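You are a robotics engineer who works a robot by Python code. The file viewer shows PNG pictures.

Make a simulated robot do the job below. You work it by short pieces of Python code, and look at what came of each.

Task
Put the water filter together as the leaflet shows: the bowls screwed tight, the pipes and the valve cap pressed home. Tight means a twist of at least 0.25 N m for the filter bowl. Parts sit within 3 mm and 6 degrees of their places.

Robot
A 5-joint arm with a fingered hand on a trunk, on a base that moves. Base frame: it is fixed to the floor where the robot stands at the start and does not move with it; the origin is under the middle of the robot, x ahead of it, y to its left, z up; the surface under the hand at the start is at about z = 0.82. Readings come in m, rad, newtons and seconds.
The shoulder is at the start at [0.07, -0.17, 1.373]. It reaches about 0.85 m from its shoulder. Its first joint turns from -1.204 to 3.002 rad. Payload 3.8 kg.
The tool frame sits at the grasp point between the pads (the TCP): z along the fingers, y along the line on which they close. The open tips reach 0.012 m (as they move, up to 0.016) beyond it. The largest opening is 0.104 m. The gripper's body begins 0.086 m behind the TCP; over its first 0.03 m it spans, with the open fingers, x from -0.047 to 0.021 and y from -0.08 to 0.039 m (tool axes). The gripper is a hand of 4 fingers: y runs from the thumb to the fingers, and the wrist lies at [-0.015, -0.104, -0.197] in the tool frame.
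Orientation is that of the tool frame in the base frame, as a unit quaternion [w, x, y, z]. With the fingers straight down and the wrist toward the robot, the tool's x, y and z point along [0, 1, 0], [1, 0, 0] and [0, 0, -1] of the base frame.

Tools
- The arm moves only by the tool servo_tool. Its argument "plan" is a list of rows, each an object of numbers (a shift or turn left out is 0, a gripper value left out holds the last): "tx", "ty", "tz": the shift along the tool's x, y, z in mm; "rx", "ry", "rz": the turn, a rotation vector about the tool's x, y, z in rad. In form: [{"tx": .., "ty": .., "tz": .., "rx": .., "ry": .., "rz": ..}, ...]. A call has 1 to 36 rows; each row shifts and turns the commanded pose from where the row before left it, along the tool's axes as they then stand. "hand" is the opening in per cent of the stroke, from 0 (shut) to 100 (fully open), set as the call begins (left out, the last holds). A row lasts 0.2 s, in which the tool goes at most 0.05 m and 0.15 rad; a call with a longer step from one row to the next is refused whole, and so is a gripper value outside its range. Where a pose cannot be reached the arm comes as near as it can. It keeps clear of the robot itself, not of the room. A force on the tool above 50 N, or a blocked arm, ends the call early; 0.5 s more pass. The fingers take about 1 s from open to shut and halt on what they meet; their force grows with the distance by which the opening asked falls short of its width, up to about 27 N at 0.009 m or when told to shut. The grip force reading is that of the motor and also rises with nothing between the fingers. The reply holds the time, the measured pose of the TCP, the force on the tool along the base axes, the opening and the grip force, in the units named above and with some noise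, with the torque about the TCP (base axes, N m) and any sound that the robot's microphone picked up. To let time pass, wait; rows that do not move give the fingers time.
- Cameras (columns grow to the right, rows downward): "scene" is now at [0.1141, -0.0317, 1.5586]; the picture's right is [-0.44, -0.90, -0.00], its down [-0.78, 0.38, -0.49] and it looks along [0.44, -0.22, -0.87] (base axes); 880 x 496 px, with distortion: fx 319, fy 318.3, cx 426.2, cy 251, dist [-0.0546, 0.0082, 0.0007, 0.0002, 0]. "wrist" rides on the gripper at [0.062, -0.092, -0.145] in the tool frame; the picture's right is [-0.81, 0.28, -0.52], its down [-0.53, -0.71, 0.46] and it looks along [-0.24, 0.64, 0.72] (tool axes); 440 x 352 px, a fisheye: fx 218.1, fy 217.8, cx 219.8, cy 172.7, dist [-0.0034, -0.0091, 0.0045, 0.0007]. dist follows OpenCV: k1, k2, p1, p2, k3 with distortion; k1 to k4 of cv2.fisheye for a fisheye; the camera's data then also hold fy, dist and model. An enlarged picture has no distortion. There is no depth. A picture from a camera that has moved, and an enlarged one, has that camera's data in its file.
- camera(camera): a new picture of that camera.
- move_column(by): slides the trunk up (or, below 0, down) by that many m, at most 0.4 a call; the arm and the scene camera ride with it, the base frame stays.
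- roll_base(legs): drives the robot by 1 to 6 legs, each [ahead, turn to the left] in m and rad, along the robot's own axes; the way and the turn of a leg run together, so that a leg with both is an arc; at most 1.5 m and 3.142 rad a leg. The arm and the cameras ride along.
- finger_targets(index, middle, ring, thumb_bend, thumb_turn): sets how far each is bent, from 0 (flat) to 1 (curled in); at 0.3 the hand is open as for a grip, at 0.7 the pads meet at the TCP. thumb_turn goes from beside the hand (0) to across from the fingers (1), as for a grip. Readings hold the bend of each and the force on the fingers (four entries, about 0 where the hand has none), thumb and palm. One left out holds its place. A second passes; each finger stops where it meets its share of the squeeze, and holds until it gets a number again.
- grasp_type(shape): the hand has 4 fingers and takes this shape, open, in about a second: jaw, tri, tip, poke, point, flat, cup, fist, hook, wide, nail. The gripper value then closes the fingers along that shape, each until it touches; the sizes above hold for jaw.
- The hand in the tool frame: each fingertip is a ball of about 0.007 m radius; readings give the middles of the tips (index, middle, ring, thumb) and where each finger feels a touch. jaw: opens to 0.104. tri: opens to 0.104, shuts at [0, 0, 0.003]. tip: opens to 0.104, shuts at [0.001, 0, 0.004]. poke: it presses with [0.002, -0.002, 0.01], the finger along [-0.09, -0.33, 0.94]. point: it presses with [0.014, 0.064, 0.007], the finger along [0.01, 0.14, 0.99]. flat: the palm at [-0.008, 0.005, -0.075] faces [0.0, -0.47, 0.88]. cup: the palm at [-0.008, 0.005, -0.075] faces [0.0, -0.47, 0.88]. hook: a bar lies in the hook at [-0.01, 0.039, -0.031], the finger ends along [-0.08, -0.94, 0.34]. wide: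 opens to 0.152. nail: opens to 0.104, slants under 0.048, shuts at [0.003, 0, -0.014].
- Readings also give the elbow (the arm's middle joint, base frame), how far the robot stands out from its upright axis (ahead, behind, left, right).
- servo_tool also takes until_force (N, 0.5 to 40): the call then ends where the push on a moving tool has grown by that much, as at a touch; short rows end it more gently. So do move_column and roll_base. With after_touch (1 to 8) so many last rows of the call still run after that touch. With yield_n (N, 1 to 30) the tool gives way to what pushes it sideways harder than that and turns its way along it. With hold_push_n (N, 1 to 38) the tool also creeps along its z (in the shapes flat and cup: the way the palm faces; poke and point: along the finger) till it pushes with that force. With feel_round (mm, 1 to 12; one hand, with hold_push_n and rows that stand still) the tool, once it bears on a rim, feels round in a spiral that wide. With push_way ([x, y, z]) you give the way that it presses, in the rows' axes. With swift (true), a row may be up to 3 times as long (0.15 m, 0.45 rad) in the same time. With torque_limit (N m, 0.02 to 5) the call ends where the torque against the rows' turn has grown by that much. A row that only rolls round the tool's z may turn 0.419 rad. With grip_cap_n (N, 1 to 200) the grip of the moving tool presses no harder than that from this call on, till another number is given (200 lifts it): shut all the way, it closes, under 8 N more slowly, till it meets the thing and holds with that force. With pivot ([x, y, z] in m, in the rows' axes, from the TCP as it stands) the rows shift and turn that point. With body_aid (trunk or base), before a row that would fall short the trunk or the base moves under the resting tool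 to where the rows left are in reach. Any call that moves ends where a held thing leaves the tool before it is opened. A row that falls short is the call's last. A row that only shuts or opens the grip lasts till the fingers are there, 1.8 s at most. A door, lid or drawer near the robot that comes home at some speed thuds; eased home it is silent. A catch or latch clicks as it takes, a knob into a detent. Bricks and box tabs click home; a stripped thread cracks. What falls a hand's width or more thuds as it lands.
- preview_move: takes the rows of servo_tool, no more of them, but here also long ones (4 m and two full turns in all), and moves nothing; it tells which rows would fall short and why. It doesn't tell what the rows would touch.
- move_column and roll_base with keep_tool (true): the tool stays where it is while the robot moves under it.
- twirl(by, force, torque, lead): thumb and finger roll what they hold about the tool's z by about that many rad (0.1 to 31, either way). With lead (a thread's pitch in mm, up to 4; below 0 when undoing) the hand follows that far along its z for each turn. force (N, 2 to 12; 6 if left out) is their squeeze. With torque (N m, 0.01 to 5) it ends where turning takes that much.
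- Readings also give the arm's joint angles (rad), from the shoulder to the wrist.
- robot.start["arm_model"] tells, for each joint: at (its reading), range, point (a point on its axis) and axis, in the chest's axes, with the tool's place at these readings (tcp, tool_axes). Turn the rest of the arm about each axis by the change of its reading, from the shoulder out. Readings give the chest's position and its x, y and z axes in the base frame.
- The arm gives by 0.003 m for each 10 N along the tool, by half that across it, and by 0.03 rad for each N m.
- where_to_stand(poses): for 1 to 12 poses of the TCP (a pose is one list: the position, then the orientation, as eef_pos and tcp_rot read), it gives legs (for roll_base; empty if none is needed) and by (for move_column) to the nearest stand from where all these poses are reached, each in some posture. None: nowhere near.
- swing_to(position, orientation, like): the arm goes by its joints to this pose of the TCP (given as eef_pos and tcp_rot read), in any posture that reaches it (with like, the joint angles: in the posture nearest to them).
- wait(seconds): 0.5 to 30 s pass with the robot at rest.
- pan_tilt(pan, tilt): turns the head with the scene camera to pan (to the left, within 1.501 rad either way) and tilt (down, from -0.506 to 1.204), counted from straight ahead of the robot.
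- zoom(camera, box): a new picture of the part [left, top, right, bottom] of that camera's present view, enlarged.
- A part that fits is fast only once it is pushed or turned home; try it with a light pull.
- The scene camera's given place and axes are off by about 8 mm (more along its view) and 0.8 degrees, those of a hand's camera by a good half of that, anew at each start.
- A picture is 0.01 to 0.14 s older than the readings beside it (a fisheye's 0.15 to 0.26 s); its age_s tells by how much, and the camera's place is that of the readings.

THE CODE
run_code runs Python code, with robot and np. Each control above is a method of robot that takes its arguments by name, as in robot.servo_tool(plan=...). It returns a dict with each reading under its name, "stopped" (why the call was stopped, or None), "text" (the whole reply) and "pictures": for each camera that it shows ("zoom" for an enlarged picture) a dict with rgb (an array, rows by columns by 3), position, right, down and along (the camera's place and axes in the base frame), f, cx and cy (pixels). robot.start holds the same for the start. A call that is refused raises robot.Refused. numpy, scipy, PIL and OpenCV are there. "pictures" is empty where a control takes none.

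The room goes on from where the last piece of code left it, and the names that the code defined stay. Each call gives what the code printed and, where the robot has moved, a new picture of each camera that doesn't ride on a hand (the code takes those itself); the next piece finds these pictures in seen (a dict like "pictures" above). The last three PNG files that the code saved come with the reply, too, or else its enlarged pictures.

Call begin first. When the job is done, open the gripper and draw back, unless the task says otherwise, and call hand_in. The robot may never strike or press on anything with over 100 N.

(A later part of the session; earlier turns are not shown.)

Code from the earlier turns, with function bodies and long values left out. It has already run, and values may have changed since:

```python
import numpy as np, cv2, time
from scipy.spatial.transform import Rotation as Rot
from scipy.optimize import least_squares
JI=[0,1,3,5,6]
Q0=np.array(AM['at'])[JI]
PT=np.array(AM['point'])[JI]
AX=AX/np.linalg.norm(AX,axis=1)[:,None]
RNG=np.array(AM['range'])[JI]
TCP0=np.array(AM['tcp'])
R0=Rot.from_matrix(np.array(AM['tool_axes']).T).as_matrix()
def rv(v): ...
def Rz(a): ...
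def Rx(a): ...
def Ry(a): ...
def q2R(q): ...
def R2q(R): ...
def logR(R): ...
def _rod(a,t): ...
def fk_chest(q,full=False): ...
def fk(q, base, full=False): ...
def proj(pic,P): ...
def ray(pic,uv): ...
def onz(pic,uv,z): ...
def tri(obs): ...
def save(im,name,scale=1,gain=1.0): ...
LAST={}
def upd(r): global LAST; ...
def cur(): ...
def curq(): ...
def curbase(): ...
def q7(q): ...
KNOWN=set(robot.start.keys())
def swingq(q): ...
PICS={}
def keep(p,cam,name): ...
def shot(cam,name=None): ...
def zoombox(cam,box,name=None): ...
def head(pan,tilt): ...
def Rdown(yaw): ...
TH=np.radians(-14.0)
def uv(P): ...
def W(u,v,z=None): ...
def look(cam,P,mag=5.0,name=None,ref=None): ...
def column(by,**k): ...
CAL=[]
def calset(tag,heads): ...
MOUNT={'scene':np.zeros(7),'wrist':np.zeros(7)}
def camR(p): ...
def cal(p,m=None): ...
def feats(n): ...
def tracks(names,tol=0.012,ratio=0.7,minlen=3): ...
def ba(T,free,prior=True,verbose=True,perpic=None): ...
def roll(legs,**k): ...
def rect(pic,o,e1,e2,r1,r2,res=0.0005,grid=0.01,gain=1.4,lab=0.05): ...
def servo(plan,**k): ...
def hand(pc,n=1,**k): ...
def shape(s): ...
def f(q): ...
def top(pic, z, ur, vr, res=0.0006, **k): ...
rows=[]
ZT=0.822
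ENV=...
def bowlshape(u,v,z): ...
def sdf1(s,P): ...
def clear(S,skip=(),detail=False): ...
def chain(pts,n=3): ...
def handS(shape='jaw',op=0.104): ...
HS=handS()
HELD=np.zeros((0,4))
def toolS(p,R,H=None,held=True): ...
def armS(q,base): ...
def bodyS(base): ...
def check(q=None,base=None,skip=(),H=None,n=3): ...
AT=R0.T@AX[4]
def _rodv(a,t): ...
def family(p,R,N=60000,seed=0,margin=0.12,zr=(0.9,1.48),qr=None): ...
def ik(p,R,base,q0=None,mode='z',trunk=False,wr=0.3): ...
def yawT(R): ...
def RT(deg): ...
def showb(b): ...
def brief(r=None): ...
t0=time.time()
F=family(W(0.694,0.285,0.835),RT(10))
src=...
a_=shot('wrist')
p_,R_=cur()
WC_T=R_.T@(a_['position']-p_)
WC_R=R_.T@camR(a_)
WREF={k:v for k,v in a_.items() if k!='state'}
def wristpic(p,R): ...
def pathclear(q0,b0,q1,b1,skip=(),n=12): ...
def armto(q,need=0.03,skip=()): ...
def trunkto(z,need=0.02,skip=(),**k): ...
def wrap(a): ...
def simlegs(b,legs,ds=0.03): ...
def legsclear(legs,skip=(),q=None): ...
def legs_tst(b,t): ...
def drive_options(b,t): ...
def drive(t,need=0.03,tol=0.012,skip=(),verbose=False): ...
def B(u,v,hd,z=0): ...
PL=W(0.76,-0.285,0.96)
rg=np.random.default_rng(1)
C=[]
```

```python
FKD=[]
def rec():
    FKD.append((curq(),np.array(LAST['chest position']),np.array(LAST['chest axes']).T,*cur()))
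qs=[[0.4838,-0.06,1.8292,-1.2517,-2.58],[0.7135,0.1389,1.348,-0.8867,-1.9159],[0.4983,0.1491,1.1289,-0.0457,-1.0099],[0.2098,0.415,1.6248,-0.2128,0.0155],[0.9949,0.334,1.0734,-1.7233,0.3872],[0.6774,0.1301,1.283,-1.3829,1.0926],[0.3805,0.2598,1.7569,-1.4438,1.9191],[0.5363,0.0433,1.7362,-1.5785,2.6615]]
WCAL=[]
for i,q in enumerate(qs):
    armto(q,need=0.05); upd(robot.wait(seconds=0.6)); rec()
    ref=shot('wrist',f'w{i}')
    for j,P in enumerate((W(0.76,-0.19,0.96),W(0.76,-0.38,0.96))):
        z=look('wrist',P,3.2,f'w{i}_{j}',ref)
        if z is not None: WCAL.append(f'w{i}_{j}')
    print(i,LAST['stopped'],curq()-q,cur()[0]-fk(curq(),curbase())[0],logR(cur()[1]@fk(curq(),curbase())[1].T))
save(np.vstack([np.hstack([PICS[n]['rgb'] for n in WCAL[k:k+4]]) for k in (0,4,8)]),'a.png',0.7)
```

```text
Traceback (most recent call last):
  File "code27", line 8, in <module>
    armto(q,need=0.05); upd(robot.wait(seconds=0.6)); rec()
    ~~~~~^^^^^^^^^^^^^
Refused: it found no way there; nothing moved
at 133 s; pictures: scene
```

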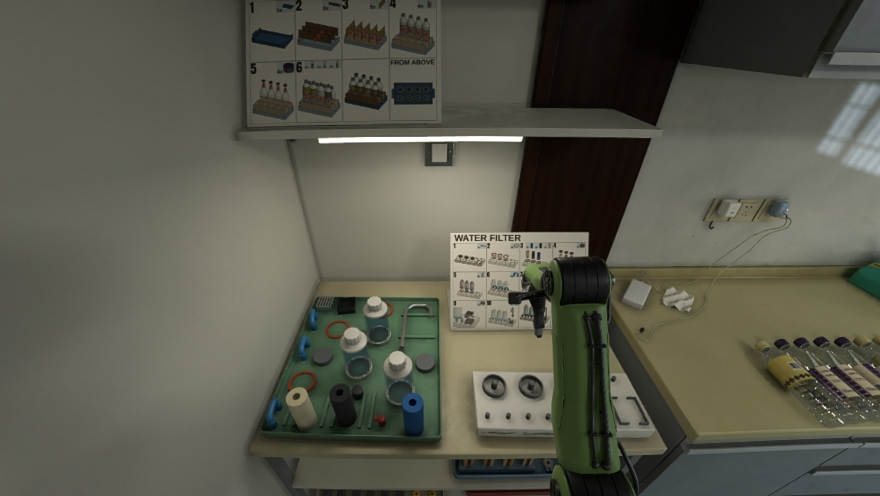

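```python
WCAL=[]
for i in (4,5,6,7,3,2,1,0):
    q=qs[i]
    try: armto(q,need=0.05)
    except Exception as e: print(i,'skip',e); continue
    upd(robot.wait(seconds=0.6)); rec()
    ref=shot('wrist',f'w{i}')
    for j,P in enumerate((W(0.76,-0.19,0.96),W(0.76,-0.38,0.96))):
        z=look('wrist',P,3.2,f'w{i}_{j}',ref)
        if z is not None: WCAL.append(f'w{i}_{j}')
    print(i,LAST['stopped'],curq()-q,cur()[0]-fk(curq(),curbase())[0],logR(cur()[1]@fk(curq(),curbase())[1].T))
print([PICS[n]['rgb'].shape for n in WCAL])
save(np.vstack([np.hstack([cv2.resize(PICS[n]['rgb'],(300,240)) for n in WCAL[k:k+4]]) for k in range(0,len(WCAL)-3,4)]),'a.png')
```

```text
4 None [ 0.0021  0.001  -0.0074  0.0073  0.0018] [ 0.0007 -0.0006  0.0009] [0.0015 0.     0.0032]
5 None [-0.0004 -0.0031  0.     -0.0011  0.0004] [ 0.0001 -0.0013  0.0009] [ 0.0003 -0.0005 -0.0005]
6 None [-0.0035 -0.0018  0.0041  0.0018 -0.0011] [ 0.0002 -0.0017  0.0007] [-0.0011 -0.0012  0.0001]
7 None [-0.0023 -0.0013  0.0018  0.0025 -0.0015] [-0.0007 -0.0011  0.0011] [ 0.0001 -0.001  -0.0001]
3 None [-0.0018 -0.001   0.0072 -0.0072 -0.0015] [-0.0001 -0.0015 -0.0005] [ 0.0006  0.0001 -0.0004]
2 None [-0.0013 -0.0011  0.0001  0.0007  0.0009] [ 0.0007 -0.     -0.    ] [-0.0003 -0.0002  0.0032]
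1 None [-0.0015 -0.0029  0.003  -0.0013  0.0029] [-0.0001 -0.002   0.0008] [-0.0015  0.0014  0.0017]
0 None [-0.0018 -0.001   0.0018  0.0017 -0.001 ] [ 0.0008 -0.0011  0.0002] [ 0.0003 -0.0003  0.0036]
[(440, 440, 3), (440, 440, 3), (440, 440, 3), (440, 440, 3), (440, 440, 3), (440, 440, 3), (440, 440, 3), (440, 440, 3), (440, 440, 3), (440, 440, 3), (440, 440, 3), (440, 440, 3), (440, 440, 3), (440, 440, 3), (440, 440, 3), (440, 440, 3)]
at 168 s; pictures: scene, a.png
```

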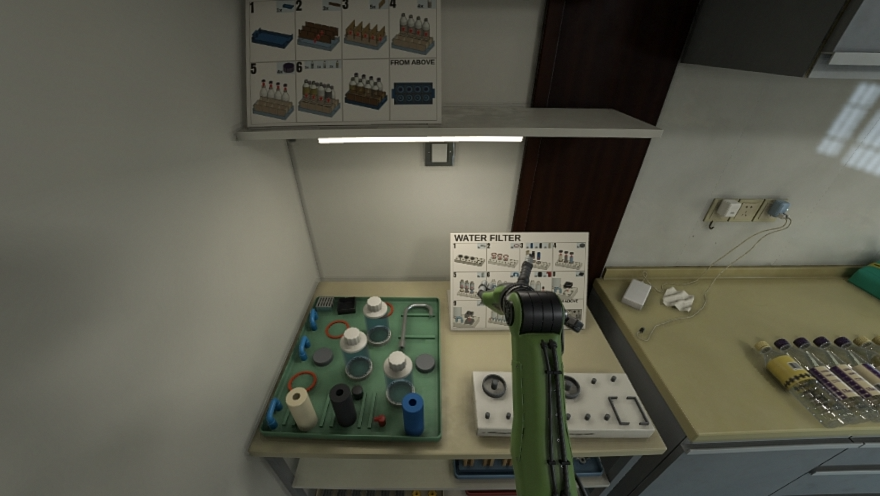

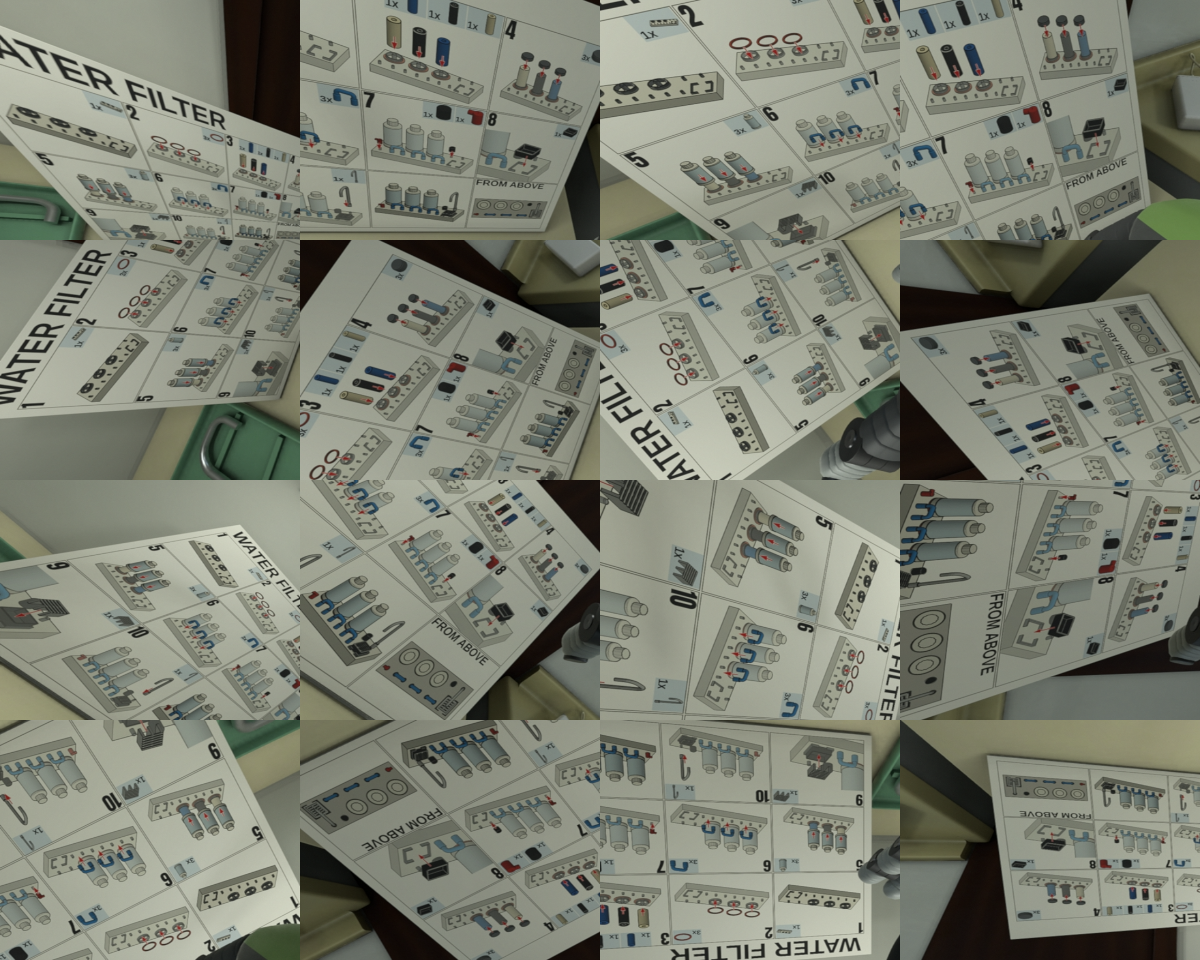

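```python
t0=time.time()
T=tracks(CAL+WCAL,tol=0.03,minlen=4); print(len(T),time.time()-t0)
m,P,en=ba(T,['scene','wrist']); print(time.time()-t0)
```

```text
1573 52.75278162956238
median mrad 0.6850073471465782 x [  1.5814 -11.1887   1.5945  -3.1023  -0.3795  -4.4162   0.423   -4.4678   3.1335  -9.4946  -3.2663  -1.9891   2.0127   3.3772]
   c0_0_base 27 med 0.88 bias [ 0.34 -0.12  0.21]
   c0_0_leaf 398 med 0.49 bias [ 0.03 -0.26  0.24]
   c0_0_tray 181 med 0.55 bias [-0.02 -0.33  0.11]
   c0_1_base 88 med 1.00 bias [0.81 0.32 0.26]
   c0_1_leaf 606 med 0.68 bias [0.49 0.37 0.18]
   c0_1_tray 230 med 0.61 bias [0.38 0.34 0.16]
   c0_2_base 76 med 0.55 bias [-0.39 -0.28 -0.06]
   c0_2_leaf 598 med 0.61 bias [-0.35 -0.35 -0.1 ]
   c0_2_tray 198 med 0.73 bias [-0.49 -0.32 -0.25]
   c0_3_base 134 med 0.37 bias [0.18 0.15 0.07]
   c0_3_leaf 607 med 0.42 bias [ 0.17  0.31 -0.04]
   c0_3_tray 74 med 0.49 bias [0.15 0.28 0.07]
   c1_0_leaf 405 med 0.71 bias [0.43 0.36 0.14]
   c1_0_tray 159 med 0.57 bias [0.25 0.27 0.13]
   c1_1_base 61 med 0.53 bias [0.33 0.08 0.13]
   c1_1_leaf 704 med 0.27 bias [0.12 0.06 0.08]
   c1_1_tray 123 med 0.40 bias [0.07 0.   0.07]
   c2_0_base 170 med 0.28 bias [-0.06  0.17 -0.09]
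   c2_0_leaf 617 med 0.39 bias [-0.11  0.23 -0.23]
   c2_0_tray 96 med 0.46 bias [-0.03  0.31 -0.02]
   c2_1_base 42 med 0.42 bias [ 0.04 -0.02  0.04]
   c2_1_leaf 602 med 0.43 bias [-0.28 -0.2  -0.11]
   c2_1_tray 231 med 0.49 bias [-0.23 -0.24 -0.05]
   c3_0_base 172 med 0.35 bias [ 0.01 -0.26  0.16]
   c3_0_leaf 515 med 0.30 bias [-0.1  -0.23  0.02]
   c3_0_tray 189 med 0.44 bias [-0.13 -0.33 -0.  ]
   w0_0 427 med 2.01 bias [-0.93 -0.12 -1.47]
   w0_1 366 med 2.21 bias [-1.28 -0.48 -1.34]
   w1_0 267 med 1.24 bias [-0.52 -0.13 -0.76]
   w1_1 362 med 1.74 bias [-0.89 -0.35 -1.03]
   w2_0 208 med 1.17 bias [-0.    0.41 -0.13]
   w2_1 226 med 1.93 bias [ 0.71  1.12 -0.09]
   w3_0 317 med 3.11 bias [ 0.06 -2.06  1.75]
   w3_1 360 med 2.47 bias [-0.18 -1.32  1.72]
   w4_0 221 med 2.18 bias [-0.37 -1.36 -0.19]
   w4_1 442 med 1.26 bias [ 0.19 -0.79  0.4 ]
   w5_0 272 med 2.23 bias [-1.02  0.61 -1.36]
   w5_1 360 med 1.86 bias [-0.79  0.58 -1.09]
   w6_0 325 med 0.86 bias [0.11 0.   0.16]
   w6_1 439 med 0.68 bias [-0.02  0.03 -0.  ]
   w7_0 411 med 1.89 bias [ 1.08 -0.03  1.07]
   w7_1 417 med 1.56 bias [0.86 0.99 0.16]
64.34886384010315
at 168 s; pictures: none, as the robot has not moved
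```

```python
Ts=[[o for o in t if PICS[o[0]]['cam']=='scene'] for t in T]
k=[i for i,t in enumerate(Ts) if len(t)>=5 and any(n.startswith('c3') for n,_ in t)]
ms,Ps,en=ba([Ts[i] for i in k],['scene'],verbose=False); print(ms['scene']*1e3,np.median(en)*1e3,len(k))
MOUNT['scene']=ms['scene']
obs={}
for i,Pp in zip(k,Ps):
    for n,u_ in T[i]:
        if n[0]=='w': obs.setdefault(n,[]).append((Pp,u_))
obs={n:(np.array([a for a,_ in o]),np.array([b for _,b in o])) for n,o in obs.items()}
print({n:len(o[0]) for n,o in obs.items()})
def stq(st): return np.array(st['joint angles'])[JI]
def stbase(st):
    c=st['chest position']; ax=np.array(st['chest axes']); return np.array([c[0],c[1],np.arctan2(ax[0][1],ax[0][0]),c[2]])
def moved(p,dR,dt):
    q=dict(p); q['position']=dR@np.array(p['position'])+dt; q['right'],q['down'],q['along']=(dR@camR(p)).T; return q
def resid(x,use):
    out=[]
    for n,(Pp,U) in obs.items():
        p=PICS[n]; st=p['state']; q=stq(st); b=stbase(st)
        dq=x[7:12]*1e-3*use
        p0,Ra=fk(q,b); p1,Rb=fk(q+dq,b); dR=Rb@Ra.T; dt=p1-dR@p0+Rz(b[2])@(x[12:15]*1e-3*use)
        pc=cal(moved(p,dR,dt),x[:7]*1e-3); V=Pp-pc['position']; V/=np.linalg.norm(V,axis=1)[:,None]
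        out.append(V-ray(pc,U))
    return out
for use in (0,1):
    sg=np.r_[8,8,8,5,5,5,3,[5]*5,[1]*3]
    s=least_squares(lambda x:np.r_[np.concatenate(resid(x,use)).ravel()/0.002,x/sg],np.zeros(15),loss='soft_l1',f_scale=0.5)
    r=resid(s.x,use); print(use,s.x.round(2),np.median(np.linalg.norm(np.concatenate(r),axis=1))*1e3)
    for n,e in zip(obs,r): print('  ',n,(np.median(e,0)*1e3).round(2))
    if use==0: x0=s.x
    else: x1=s.x
```

```text
[ 0.6099 -9.8813  3.2835 -2.5909  0.4876 -2.5976 -0.3747] 0.2046462987859339 512
{'w6_0': 149, 'w0_0': 198, 'w5_0': 114, 'w7_0': 182, 'w1_0': 114, 'w4_0': 105, 'w3_0': 143, 'w2_0': 81, 'w4_1': 121, 'w7_1': 129, 'w0_1': 121, 'w6_1': 119, 'w3_1': 109, 'w1_1': 97, 'w5_1': 82, 'w2_1': 57}
0 [ 9.72  2.12 -5.88 -3.41  3.65  4.64  5.18  0.    0.    0.    0.    0.    0.    0.    0.  ] 6.744610070102398
   w6_0 [-1.83 -0.19 -1.06]
   w0_0 [-3.91 -3.43 -4.94]
   w5_0 [-4.04 -3.43 -2.5 ]
   w7_0 [-1.01 -1.53 -0.68]
   w1_0 [-5.7 -2.5 -8.4]
   w4_0 [-3.89 -3.78 -2.14]
   w3_0 [-2.1  -4.1  -5.86]
   w2_0 [-0.24  0.67 -9.64]
   w4_1 [-4.07 -2.57 -1.47]
   w7_1 [-3.02 -1.61 -2.04]
   w0_1 [-6.27 -4.69 -4.74]
   w6_1 [-3.99 -1.64 -3.15]
   w3_1 [-4.56 -5.45 -7.11]
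   w1_1 [-7.97 -2.85 -8.46]
   w5_1 [-5.43 -1.94 -2.56]
   w2_1 [ -3.64  -3.46 -11.13]
1 [ -8.14   3.7    5.21  -3.73  -3.02   4.35  -3.97  -1.81  -0.71  -3.93   3.1  -13.48  -0.92  -2.13   0.6 ] 1.8894017787755704
   w6_0 [0.14 1.16 0.26]
   w0_0 [-0.84 -0.14 -1.44]
   w5_0 [-0.19  0.6  -0.39]
   w7_0 [1.02 0.31 1.03]
   w1_0 [-0.35 -0.49 -0.63]
   w4_0 [ 0.19 -1.59  0.55]
   w3_0 [ 0.25 -1.54  1.88]
   w2_0 [ 0.03  0.59 -0.58]
   w4_1 [ 0.45 -1.08  0.8 ]
   w7_1 [0.94 1.36 0.13]
   w0_1 [-1.37 -0.78 -1.37]
   w6_1 [-0.04  0.9  -0.51]
   w3_1 [ 0.26 -0.91  2.56]
   w1_1 [-0.87 -0.61 -0.75]
   w5_1 [-0.34  0.7  -0.77]
   w2_1 [0.81 1.15 0.44]
at 168 s; pictures: none, as the robot has not moved
```

```python
PN={}
for i in range(8):
    ns=[f'w{i}_0',f'w{i}_1']
    def f(x):
        o=[]
        for n in ns:
            Pp,U=obs[n]; pc=cal(PICS[n],np.r_[x*1e-3,0]); V=Pp-pc['position']; V/=np.linalg.norm(V,axis=1)[:,None]; o.append(V-ray(pc,U))
        return np.concatenate(o).ravel()*1e3
    s=least_squares(f,np.zeros(6),loss='cauchy',f_scale=0.4)
    Rc=camR(PICS[ns[0]]); PN[i]=s.x
    print(i,'cam',s.x.round(1),'world',uv(Rc@s.x[:3]).round(1),uv(Rc@s.x[3:]).round(1),'res %.2f'%np.median(np.linalg.norm(s.fun.reshape(-1,3),axis=1)),stq(PICS[ns[0]]['state']).round(2))
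A=np.vstack([np.c_[camR(PICS[f'w{i}_0']),np.eye(3)] for i in range(8)])
for nm,sl in (('rot',slice(0,3)),('pos',slice(3,6))):
    y=np.concatenate([camR(PICS[f'w{i}_0'])@PN[i][sl] for i in range(8)])
    x=np.linalg.lstsq(A,y,rcond=None)[0]; print(nm,x[:3],uv(x[3:]),(A@x-y).reshape(-1,3).round(1).tolist())
```

```text
0 cam [-2.5  4.6 -6.2 -5.6 -3.9  1.3] world [-2.7 -4.4  6.2] [ 0.9 -4.8 -5. ] res 0.83 [ 0.48 -0.06  1.83 -1.25 -2.58]
1 cam [-3.9  3.8 -6.6 -7.  -2.8  1.8] world [-5.9 -5.7  2.3] [ 0.8 -4.2 -6.5] res 0.86 [ 0.71  0.14  1.35 -0.89 -1.91]
2 cam [-3.3  2.8 -8.3 -5.7 -0.2  1.9] world [-7.5 -2.5 -5. ] [ 3.3 -0.8 -5. ] res 1.55 [ 0.5   0.15  1.13 -0.04 -1.01]
3 cam [-5.8  6.  -8.9 -4.   0.7  2.4] world [ -7.    0.5 -10. ] [ 3.6  1.  -3. ] res 1.32 [ 0.21  0.41  1.63 -0.22  0.01]
4 cam [-2.6  6.1 -7.1 -3.6  0.2  5.9] world [-6.9  6.   3.2] [ 1.6  0.3 -6.8] res 1.19 [ 1.    0.34  1.07 -1.72  0.39]
5 cam [-4.3  7.1 -6.3 -3.  -0.1  5.2] world [-4.8  8.9  2.1] [ 3.7  0.8 -4.6] res 0.96 [ 0.68  0.13  1.28 -1.38  1.09]
6 cam [-5.1  7.5 -6.2 -2.4 -2.3  3.8] world [1.1 9.8 4.9] [ 4.  -2.6 -1.8] res 0.80 [ 0.38  0.26  1.76 -1.44  1.92]
7 cam [-2.6  5.3 -4.1 -3.8 -2.4  4.7] world [2.  2.8 6.3] [ 4.4 -3.2 -3.5] res 0.72 [ 0.53  0.04  1.74 -1.58  2.66]
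rot [-3.0158  5.5941 -7.7601] [ 0.5918  1.0816 -1.7812] [[-0.2, 0.1, -0.3], [-0.0, 0.8, 0.3], [0.2, -1.8, -1.0], [0.7, -0.6, 0.9], [1.4, 1.4, -1.3], [0.3, -0.3, 0.3], [-1.8, -0.4, -0.6], [-0.6, 0.8, 1.7]]
pos [-4.6945 -1.4816  3.7155] [-1.7134 -1.3031 -1.4384] [[1.2, -0.1, -0.0], [0.5, -0.1, 0.5], [-0.1, -0.1, -0.1], [-0.0, 0.5, -0.4], [-0.2, 0.7, 0.4], [-0.3, -0.1, 0.4], [0.2, 0.0, -0.8], [-1.3, -0.8, 0.0]]
at 168 s; pictures: none, as the robot has not moved
```

```python
MOUNT['wrist']=np.r_[-3.0,5.6,-7.8,-4.7,-1.5,3.7,0]*1e-3
src=r'''
def circ(c,r,n=(0,0,1),N=72):
    n=np.array(n,float); n/=np.linalg.norm(n); a=np.cross(n,[1,0,0] if abs(n[0])<0.9 else [0,1,0]); a/=np.linalg.norm(a); b=np.cross(n,a)
    t=np.linspace(0,2*np.pi,N,endpoint=False); return np.array(c)+r*(np.cos(t)[:,None]*a+np.sin(t)[:,None]*b)
def ballc(pic,c,r):
    return circ(c,r,np.array(c)-pic['position'])
def draw(pic,curves,scale=1,gain=1.4,cols=None,dots=True):
    im=np.clip(pic['rgb']*float(gain),0,255).astype(np.uint8)
    if scale!=1: im=cv2.resize(im,None,fx=scale,fy=scale,interpolation=cv2.INTER_CUBIC)
    im=np.ascontiguousarray(im)
    for i,c in enumerate(curves):
        col=(cols[i] if cols else [(0,255,0),(255,0,255),(0,255,255),(255,255,0)][i%4])
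        for x,y in (proj(pic,c)+0.5)*scale-0.5:
            if abs(x)<5000 and abs(y)<5000: cv2.circle(im,(int(round(x*16)),int(round(y*16))),12,col,-1,cv2.LINE_AA,4)
    return im
def tips():
    p,R=cur(); return p+np.array(LAST['fingertips'])@R.T
def aim(P,dt=0.0):
    """head toward P"""
    b=curbase(); d=Rz(-b[2])@(np.array(P)-[b[0],b[1],b[3]])-[0.07,0,0.22]
    head(np.clip(np.arctan2(d[1],d[0]),-1.5,1.5),np.clip(np.arctan2(-d[2],np.hypot(d[0],d[1]))+dt,-0.5,1.2))
def hcat(ims,H=None):
    H=H or max(i.shape[0] for i in ims)
    return np.hstack([cv2.resize(i,(int(i.shape[1]*H/i.shape[0]),H),interpolation=cv2.INTER_AREA) if i.shape[0]!=H else i for i in ims])
'''
open('/workdir/lib10.py','w').write(src); exec(src)
armto([0.5,0.2,1.6,-1.5,-1.2],need=0.05)
q,e=ik(W(0.52,-0.27,0.95),RT(0),curbase(),[0.5,0.2,1.6,-1.5,0]); print(q,e)
armto(q,need=0.05); shape('tri'); hand(60,3); brief()
p,R=cur(); aim(p)
a=cal(look('scene',p,6)); b=cal(look('wrist',p,2.2))
save(hcat([draw(a,[ballc(a,t,0.0075) for t in tips()]),draw(b,[ballc(b,t,0.0075) for t in tips()],1.5)]),'a.png')
```

```text
[ 0.5194  0.1717  1.4013 -1.2965  0.2492] 2.3257593880623108e-12
stop: None | uvz [ 0.5203 -0.2705  0.9497] zT [ 0.001  0.001 -1.   ] yaw -16.0 F [-0.6, 0.0, 0.2] T [0.01, -0.03, 0.0] op 0.0613 g 0.1 ff [0.0, 0.1, 0.0, 0.1, 0.1] q [ 0.52  0.17  1.4  -1.3   0.25] u -0.123 v -0.018 hd 0.3 z 1.352
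    mean force [-0.05, -0.05, 0.1]
    joints allow a turn about the tool's z of [0.0, 0.0]
at 179 s; pictures: scene, a.png
```

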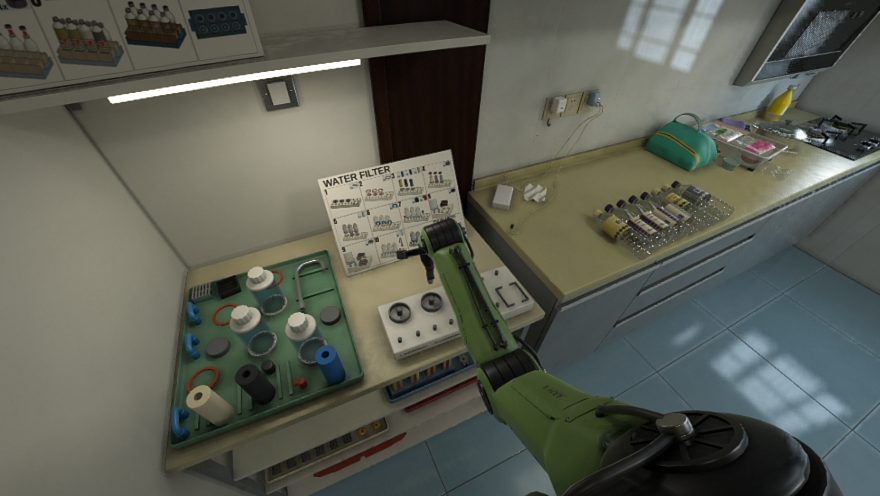

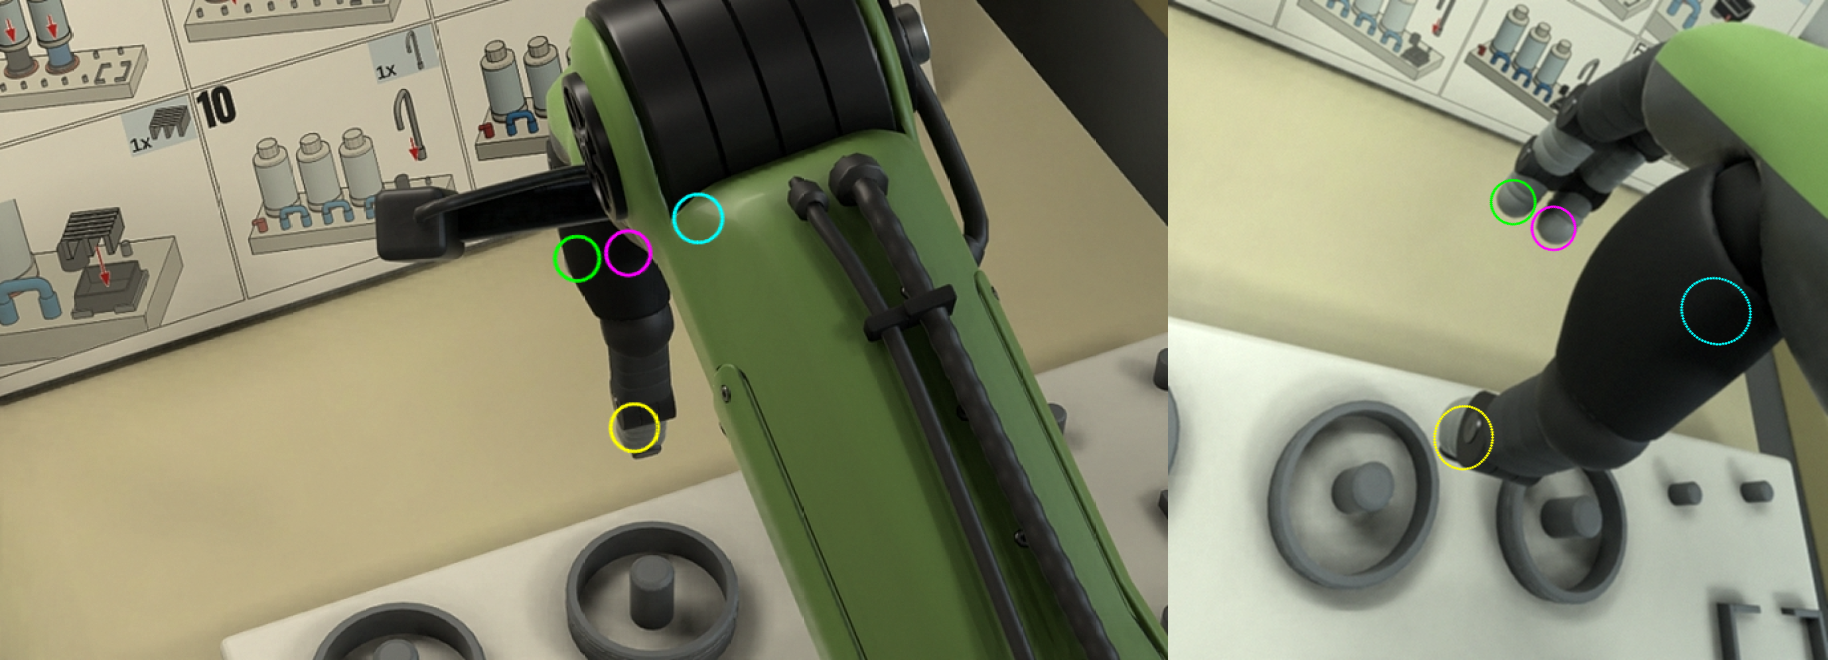

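```python
src=r'''
from scipy.ndimage import map_coordinates, gaussian_filter
DW=np.array([-1.7,-1.3,-1.4])*1e-3
def dW(st=None):
    ax=np.array((st or LAST)['chest axes']).T; return ax@DW
def cur():
    return np.array(LAST['eef_pos'])+dW(),q2R(LAST['tcp_rot'])
_cal0=cal if '_cal0' not in globals() else _cal0
def C(p):
    if isinstance(p,str): p=PICS[p]
    q=_cal0(p)
    if p['cam']=='wrist': q['position']=q['position']+dW(p['state'])
    return q
def fit(model,x0,pics,ws=(0.003,0.002,0.001,0.0007),sig=None,thr=2.0,verbose=False,feat=None):
    """model(x,pic)->list of 3D polylines; edges are sought along the normals, ws in m"""
    x=np.array(x0,float); x00=x.copy(); sig=np.full(len(x),0.02) if sig is None else np.array(sig,float)
    ims=[]
    for p in pics:
        a=np.sqrt(p['rgb'].astype(np.float32)+4)*16 if feat is None else feat(p['rgb'].astype(np.float32))
        if a.ndim==2: a=a[...,None]
        ims.append(np.stack([gaussian_filter(a[...,c],0.8) for c in range(a.shape[2])],-1))
    for w in ws:
        obs=[]
        for p,im in zip(pics,ims):
            cs=model(x,p)
            if not len(cs): obs.append(None); continue
            U=[proj(p,c) for c in cs]; Tn=np.vstack([np.gradient(u,axis=0) for u in U]); U=np.vstack(U); P=np.vstack(cs)
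            Tn/=np.maximum(np.linalg.norm(Tn,axis=1),1e-9)[:,None]; N=np.c_[-Tn[:,1],Tn[:,0]]
            ax=np.array(p['along']); sc=p['f']/max(float(((P-p['position'])@ax).mean()),0.03) if p.get('model')!='fisheye' else p['f']/np.linalg.norm(P.mean(0)-p['position'])
            wp=max(w*sc,1.5); t=np.arange(-wp-1,wp+1.01,0.5); S=U[:,None,:]+t[None,:,None]*N[:,None,:]
            v=np.stack([map_coordinates(im[...,c],[S[...,1],S[...,0]],order=1,mode='nearest') for c in range(im.shape[2])],-1)
            g=np.linalg.norm(v[:,2:]-v[:,:-2],axis=2)/np.sqrt(im.shape[2]); tt=t[1:-1]
            pk=np.zeros_like(g); pk[:,1:-1]=g[:,1:-1]*((g[:,1:-1]>=g[:,:-2])&(g[:,1:-1]>=g[:,2:]))
            k=(np.sqrt(pk)*np.exp(-0.5*(tt/wp)**2)).argmax(1); i=np.arange(len(k)); k=np.clip(k,1,len(tt)-2)
            a,b,c=g[i,k-1],g[i,k],g[i,k+1]; d=tt[k]+0.25*(a-c)/np.minimum(a-2*b+c,-1e-6)
            ok=(pk[i,k]>thr)&(U[:,0]>2)&(U[:,1]>2)&(U[:,0]<im.shape[1]-3)&(U[:,1]<im.shape[0]-3)
            if p.get('mask') is not None: ok&=p['mask'](P)
            obs.append((U+d[:,None]*N,N,ok,sc))
        def res(y):
            r=[]
            for p,o in zip(pics,obs):
                if o is None: continue
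                U=proj(p,np.vstack(model(y,p))); r.append((((U-o[0])*o[1]).sum(1)/o[3])[o[2]])
            return np.r_[np.concatenate(r)/(w*0.3),(y-x00)/sig]
        s=least_squares(res,x,loss='cauchy',x_scale=np.minimum(sig,0.01),max_nfev=15); x=s.x
    r=np.abs(s.fun[:-len(x)]*w*0.3); tot=sum(len(o[2]) for o in obs if o is not None)
    fit.info='inl %.2f med %.2fmm'%((r<0.0004).sum()/tot,np.median(r)*1e3 if len(r) else -1)
    return x
def crop(pic,P,half,curves=(),size=300,gain=1.5):
    c=proj(pic,P)[0]; d=float((np.array(P)-pic['position'])@pic['along']); h=half*pic['f']/d; s=size/(2*h)
    M=np.array([[s,0,size/2-s*c[0]],[0,s,size/2-s*c[1]]]); im=cv2.warpAffine(np.clip(pic['rgb']*float(gain),0,255).astype(np.uint8),M,(size,size),flags=cv2.INTER_CUBIC)
    for i,cu in enumerate(curves):
        for x,y in proj(pic,cu)*s+M[:,2]:
            if abs(x)<5000 and abs(y)<5000: cv2.circle(im,(int(round(x*16)),int(round(y*16))),10,[(0,255,0),(255,0,255),(0,255,255),(255,255,0)][i%4],-1,cv2.LINE_AA,4)
    return im
def grid(ims,n):
    ims=list(ims)
    while len(ims)%n: ims.append(np.zeros_like(ims[0]))
    return np.vstack([np.hstack(ims[i:i+n]) for i in range(0,len(ims),n)])
def sil(pic,c0,c1,r,N=14):
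    """the two outline edges of a cylinder"""
    c0=np.array(c0); c1=np.array(c1); a=(c1-c0)/np.linalg.norm(c1-c0); d=pic['position']-c0; d=d-a*(a@d); L=np.linalg.norm(d); d/=L; e=np.cross(a,d)
    s=r/L; t=np.linspace(0,1,N)[:,None]
    return [c0+(c1-c0)*t+r*(s*d+k*np.sqrt(1-s*s)*e) for k in (1,-1)]
def arc(pic,c,r,n=(0,0,1),near=True,half=80,N=30):
    n=np.array(n,float); n/=np.linalg.norm(n); d=pic['position']-np.array(c); d=d-n*(n@d); d/=np.linalg.norm(d); d=d if near else -d; e=np.cross(n,d)
    t=np.radians(np.linspace(-half,half,N))[:,None]; return np.array(c)+r*(np.cos(t)*d+np.sin(t)*e)
'''
open('/workdir/lib11.py','w').write(src); exec(src)
BP=[C(n) for n in ('c0_2_base','c1_1_base','c2_0_base','c3_0_base')]
SOCK=[]; ims=[]
for u_,v_ in ((0.478,-0.173),(0.476,-0.263),(0.473,-0.353)):
    mod=lambda x,p:[circ(W(*x[:3]),x[3]),circ(W(*x[:3]),x[4])]
    x=fit(mod,[u_-0.002,v_+0.002,0.866,0.029,0.0255],BP,ws=(0.002,0.0015,0.001,0.0007)); print(x,fit.info); SOCK.append(x)
    ims+=[crop(p,W(*x[:3]),0.04,mod(x,p),260) for p in BP]
save(grid(ims,4),'a.png')
```

```text
[ 0.4759 -0.1715  0.8644  0.0293  0.0245] inl 0.45 med 0.37mm
[ 0.4733 -0.2612  0.865   0.0294  0.0245] inl 0.41 med 0.38mm
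[ 0.4701 -0.3509  0.8668  0.0298  0.0247] inl 0.34 med 0.44mm
at 179 s; pictures: a.png
```

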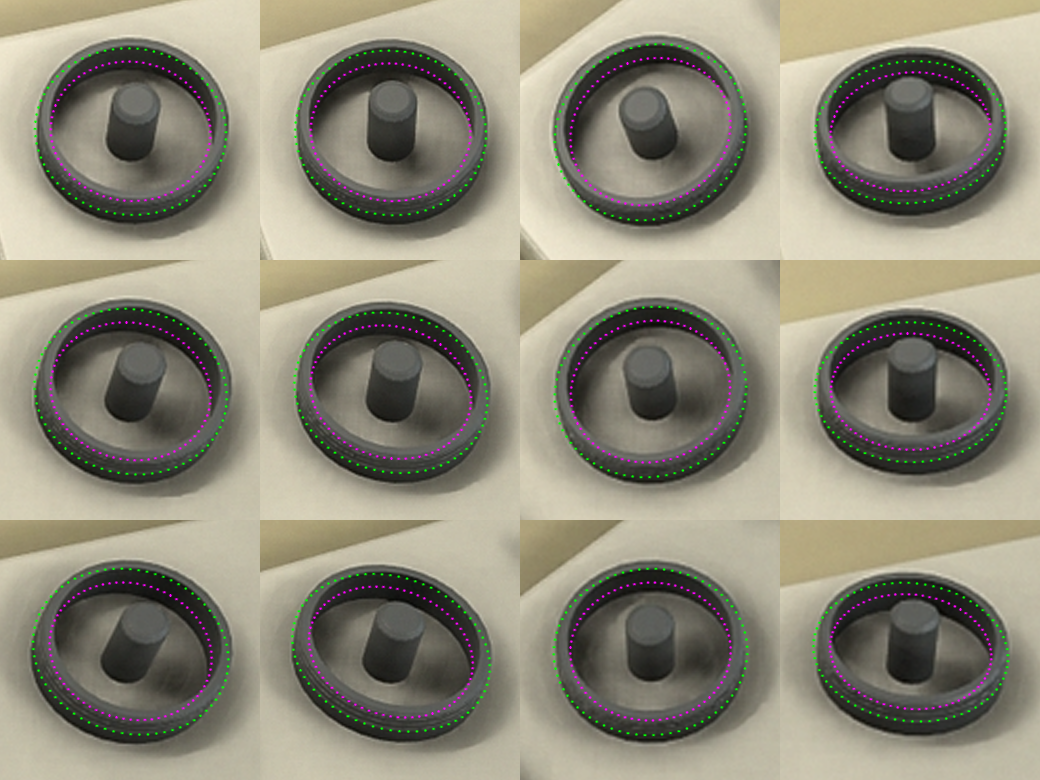

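```python
src=r'''
def cylm(p,c,z0,z1,r,n=(0,0,1)):
    c0=np.array([c[0],c[1],z0]); c1=np.array([c[0],c[1],z1])
    return [arc(p,c1,r,near=False),arc(p,c0,r,near=True)]+sil(p,c0,c1,r,8)
def sockm(x,p):
    c=W(x[0],x[1]); return [arc(p,[*c,x[3]],x[4],near=False,half=85,N=40),arc(p,[*c,x[2]],x[4],near=True,half=85,N=40),arc(p,[*c,x[3]],x[5],near=True,half=60),arc(p,[*c,x[2]],x[5],near=False,half=60),arc(p,[*c,x[3]],x[5],near=False,half=60)]
'''
open('/workdir/lib12.py','w').write(src); exec(src)
SOCK=[]; ims=[]
for u_,v_ in ((0.476,-0.1715),(0.473,-0.2612),(0.470,-0.351)):
    x=fit(sockm,[u_,v_,0.857,0.869,0.029,0.025],BP,ws=(0.003,0.0015,0.001,0.0007)); print(x,fit.info); SOCK.append(x)
    pm=lambda x,p:cylm(p,W(x[0],x[1]),x[2],x[3],x[4])
    y=fit(pm,[x[0],x[1],x[2],x[2]+0.02,0.007],BP,ws=(0.003,0.0015,0.001,0.0007)); print('  peg',y,fit.info)
    ims+=[crop(p,W(*x[:3]),0.04,sockm(x,p)+pm(y,p),260) for p in BP]
NIP=[]
for u_,v_ in [(0.401-0.0013*i,-0.144-0.045*i) for i in range(7)]+[(0.487,-0.426),(0.491,-0.479)]:
    y=fit(pm,[u_,v_,0.857,0.869,0.005],BP,ws=(0.003,0.0015,0.001,0.0007)); print('nip',y,fit.info); NIP.append(y)
ims+=[crop(p,W(*NIP[k][:3]),0.02,pm(NIP[k],p),260) for p,k in zip(BP,(0,3,7,8))]
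save(grid(ims,4),'a.png')
```

```text
[ 0.4755 -0.1717  0.8585  0.8723  0.0288  0.0254] inl 0.90 med 0.09mm
  peg [ 0.4756 -0.1717  0.8587  0.8808  0.0073] inl 0.98 med 0.06mm
[ 0.4731 -0.2617  0.8586  0.8723  0.0288  0.0254] inl 0.89 med 0.09mm
  peg [ 0.4731 -0.2616  0.8588  0.8808  0.0073] inl 0.96 med 0.07mm
[ 0.469  -0.3505  0.8585  0.8721  0.0272  0.0273] inl 0.62 med 0.28mm
  peg [ 0.4707 -0.3516  0.8586  0.8808  0.0073] inl 0.87 med 0.08mm
nip [ 0.4004 -0.1447  0.8587  0.8713  0.0049] inl 1.00 med 0.05mm
nip [ 0.3991 -0.1922  0.8586  0.8713  0.0048] inl 1.00 med 0.06mm
nip [ 0.3978 -0.2372  0.8587  0.8712  0.0049] inl 1.00 med 0.04mm
nip [ 0.3966 -0.2821  0.8587  0.8712  0.0049] inl 1.00 med 0.05mm
nip [ 0.3954 -0.3271  0.8586  0.8713  0.0048] inl 1.00 med 0.05mm
nip [ 0.3941 -0.372   0.8587  0.8713  0.0048] inl 1.00 med 0.04mm
nip [ 0.3929 -0.4171  0.8587  0.8712  0.0049] inl 1.00 med 0.04mm
nip [ 0.4857 -0.424   0.8586  0.8713  0.0048] inl 1.00 med 0.05mm
nip [ 0.4913 -0.4772  0.8586  0.8714  0.0048] inl 1.00 med 0.06mm
at 179 s; pictures: a.png
```

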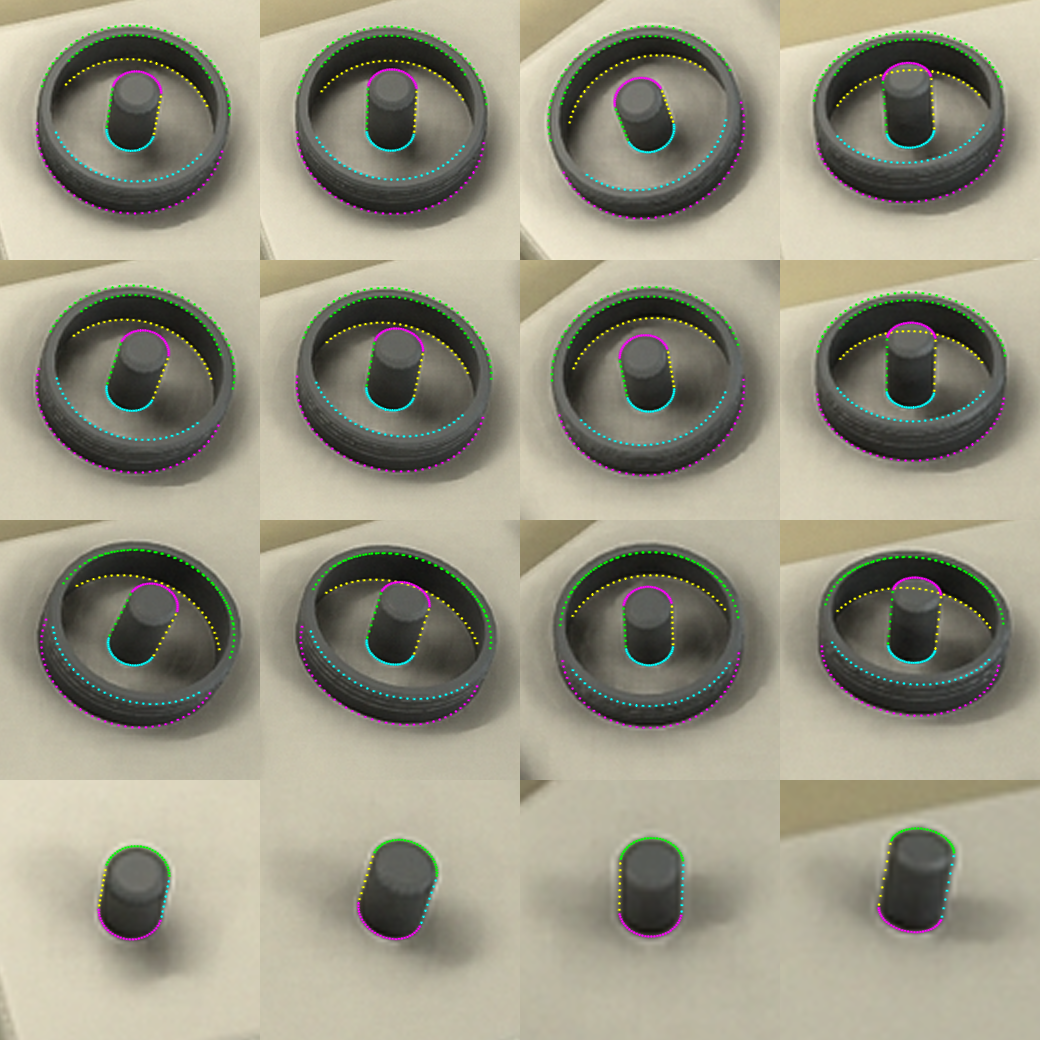

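```python
SK=[np.array([0.4755,-0.1717]),np.array([0.4731,-0.2617]),np.array([0.4707,-0.3516])]; ZB=0.8586; BYAW=-1.58
ENV['fbase']=[('box',0.365,0.523,-0.523,-0.12,0.8,ZB)]
ENV['socks']=[('cyl',*s,0.029,ZB,0.8725) for s in SK]+[('cyl',*s,0.0075,ZB,0.881) for s in SK]
ENV['nips']=[('cyl',*n[:2],0.005,ZB,0.872) for n in NIP]
ENV['frame']=[('box',0.375,0.445,-0.513,-0.442,ZB,ZB+0.008)]
aim(W(0.6,0.17,0.85)); ref=shot('scene')
for i,(a,b) in enumerate(((0.45,0.29),(0.45,0.09),(0.62,0.29),(0.62,0.07),(0.77,0.29),(0.76,0.08))): look('scene',W(a,b,0.86),5,f't{i}',ref)
TP=[C(n) for n in ('c0_0_tray','c1_0_tray','c2_1_tray','c3_0_tray')]
def vis(P,names):
    o=[]
    for n in names:
        p=C(n); c=proj(p,P)[0]; H,Wd=p['rgb'].shape[:2]
        if 30<c[0]<Wd-30 and 30<c[1]<H-30: o.append(p)
    return o
TN=['c0_0_tray','c1_0_tray','c2_1_tray','c3_0_tray']+[f't{i}' for i in range(6)]
ims=[]; OBJ={}
def doit(n,mod,x0,half,ws=(0.004,0.002,0.001,0.0007),sig=None,zc=None,k=3):
    P=W(x0[0],x0[1],zc or (x0[2]+x0[3])/2); ps=vis(P,TN); x=fit(mod,x0,ps,ws=ws,sig=sig); OBJ[n]=x; print(n,x,fit.info,len(ps))
    ims.extend([crop(p,P,half,mod(x,p),230,2.0) for p in ([ps[2]]+ps[3:][::-1])[:k]])
cm=lambda x,p:cylm(p,W(x[0],x[1]),x[2],x[3],x[4])
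for n,(a,b) in dict(ringA=(0.694,0.285),ringB=(0.780,0.155)).items(): doit(n,sockm,[a,b,0.822,0.826,0.036,0.030],0.045)
for n,(a,b) in dict(cap1=(0.583,0.298),cap2=(0.575,0.086),cap3=(0.567,0.010)).items(): doit(n,cm,[a,b,0.822,0.836,0.027],0.04)
doit('valve',cm,[0.472,0.180,0.822,0.848,0.013],0.03)
cartm=lambda x,p:cm(x,p)+[circ(W(x[0],x[1],x[3]),x[5],N=30),arc(p,W(x[0],x[1],x[3]),x[4])]
for n,(a,b) in dict(cream=(0.403,0.288),black=(0.413,0.195),blue=(0.392,0.034)).items(): doit(n,cartm,[a,b,0.822,0.932,0.022,0.008],0.07,ws=(0.006,0.003,0.001,0.0007))
save(grid(ims,6),'a.png')
```

```text
ringA [0.6886 0.2793 0.8279 0.8284 0.0339 0.0309] inl 0.23 med 0.62mm 8
ringB [0.7851 0.1546 0.8187 0.8187 0.0369 0.0291] inl 0.15 med 0.63mm 8
cap1 [0.58   0.2939 0.8225 0.8406 0.0265] inl 0.17 med 0.56mm 8
cap2 [0.5806 0.0849 0.8166 0.8296 0.0273] inl 0.09 med 0.56mm 7
cap3 [0.5658 0.0087 0.8276 0.8348 0.0286] inl 0.13 med 0.55mm 6
valve [0.4675 0.1755 0.8305 0.8574 0.0131] inl 0.09 med 0.60mm 7
cream [0.4031 0.2897 0.8089 0.9332 0.0196 0.0108] inl 0.15 med 0.51mm 6
black [0.4106 0.1958 0.8216 0.9352 0.0194 0.0116] inl 0.13 med 0.56mm 6
blue [0.3901 0.035  0.8171 0.9354 0.0194 0.0109] inl 0.11 med 0.67mm 4
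at 181 s; pictures: scene, a.png
```

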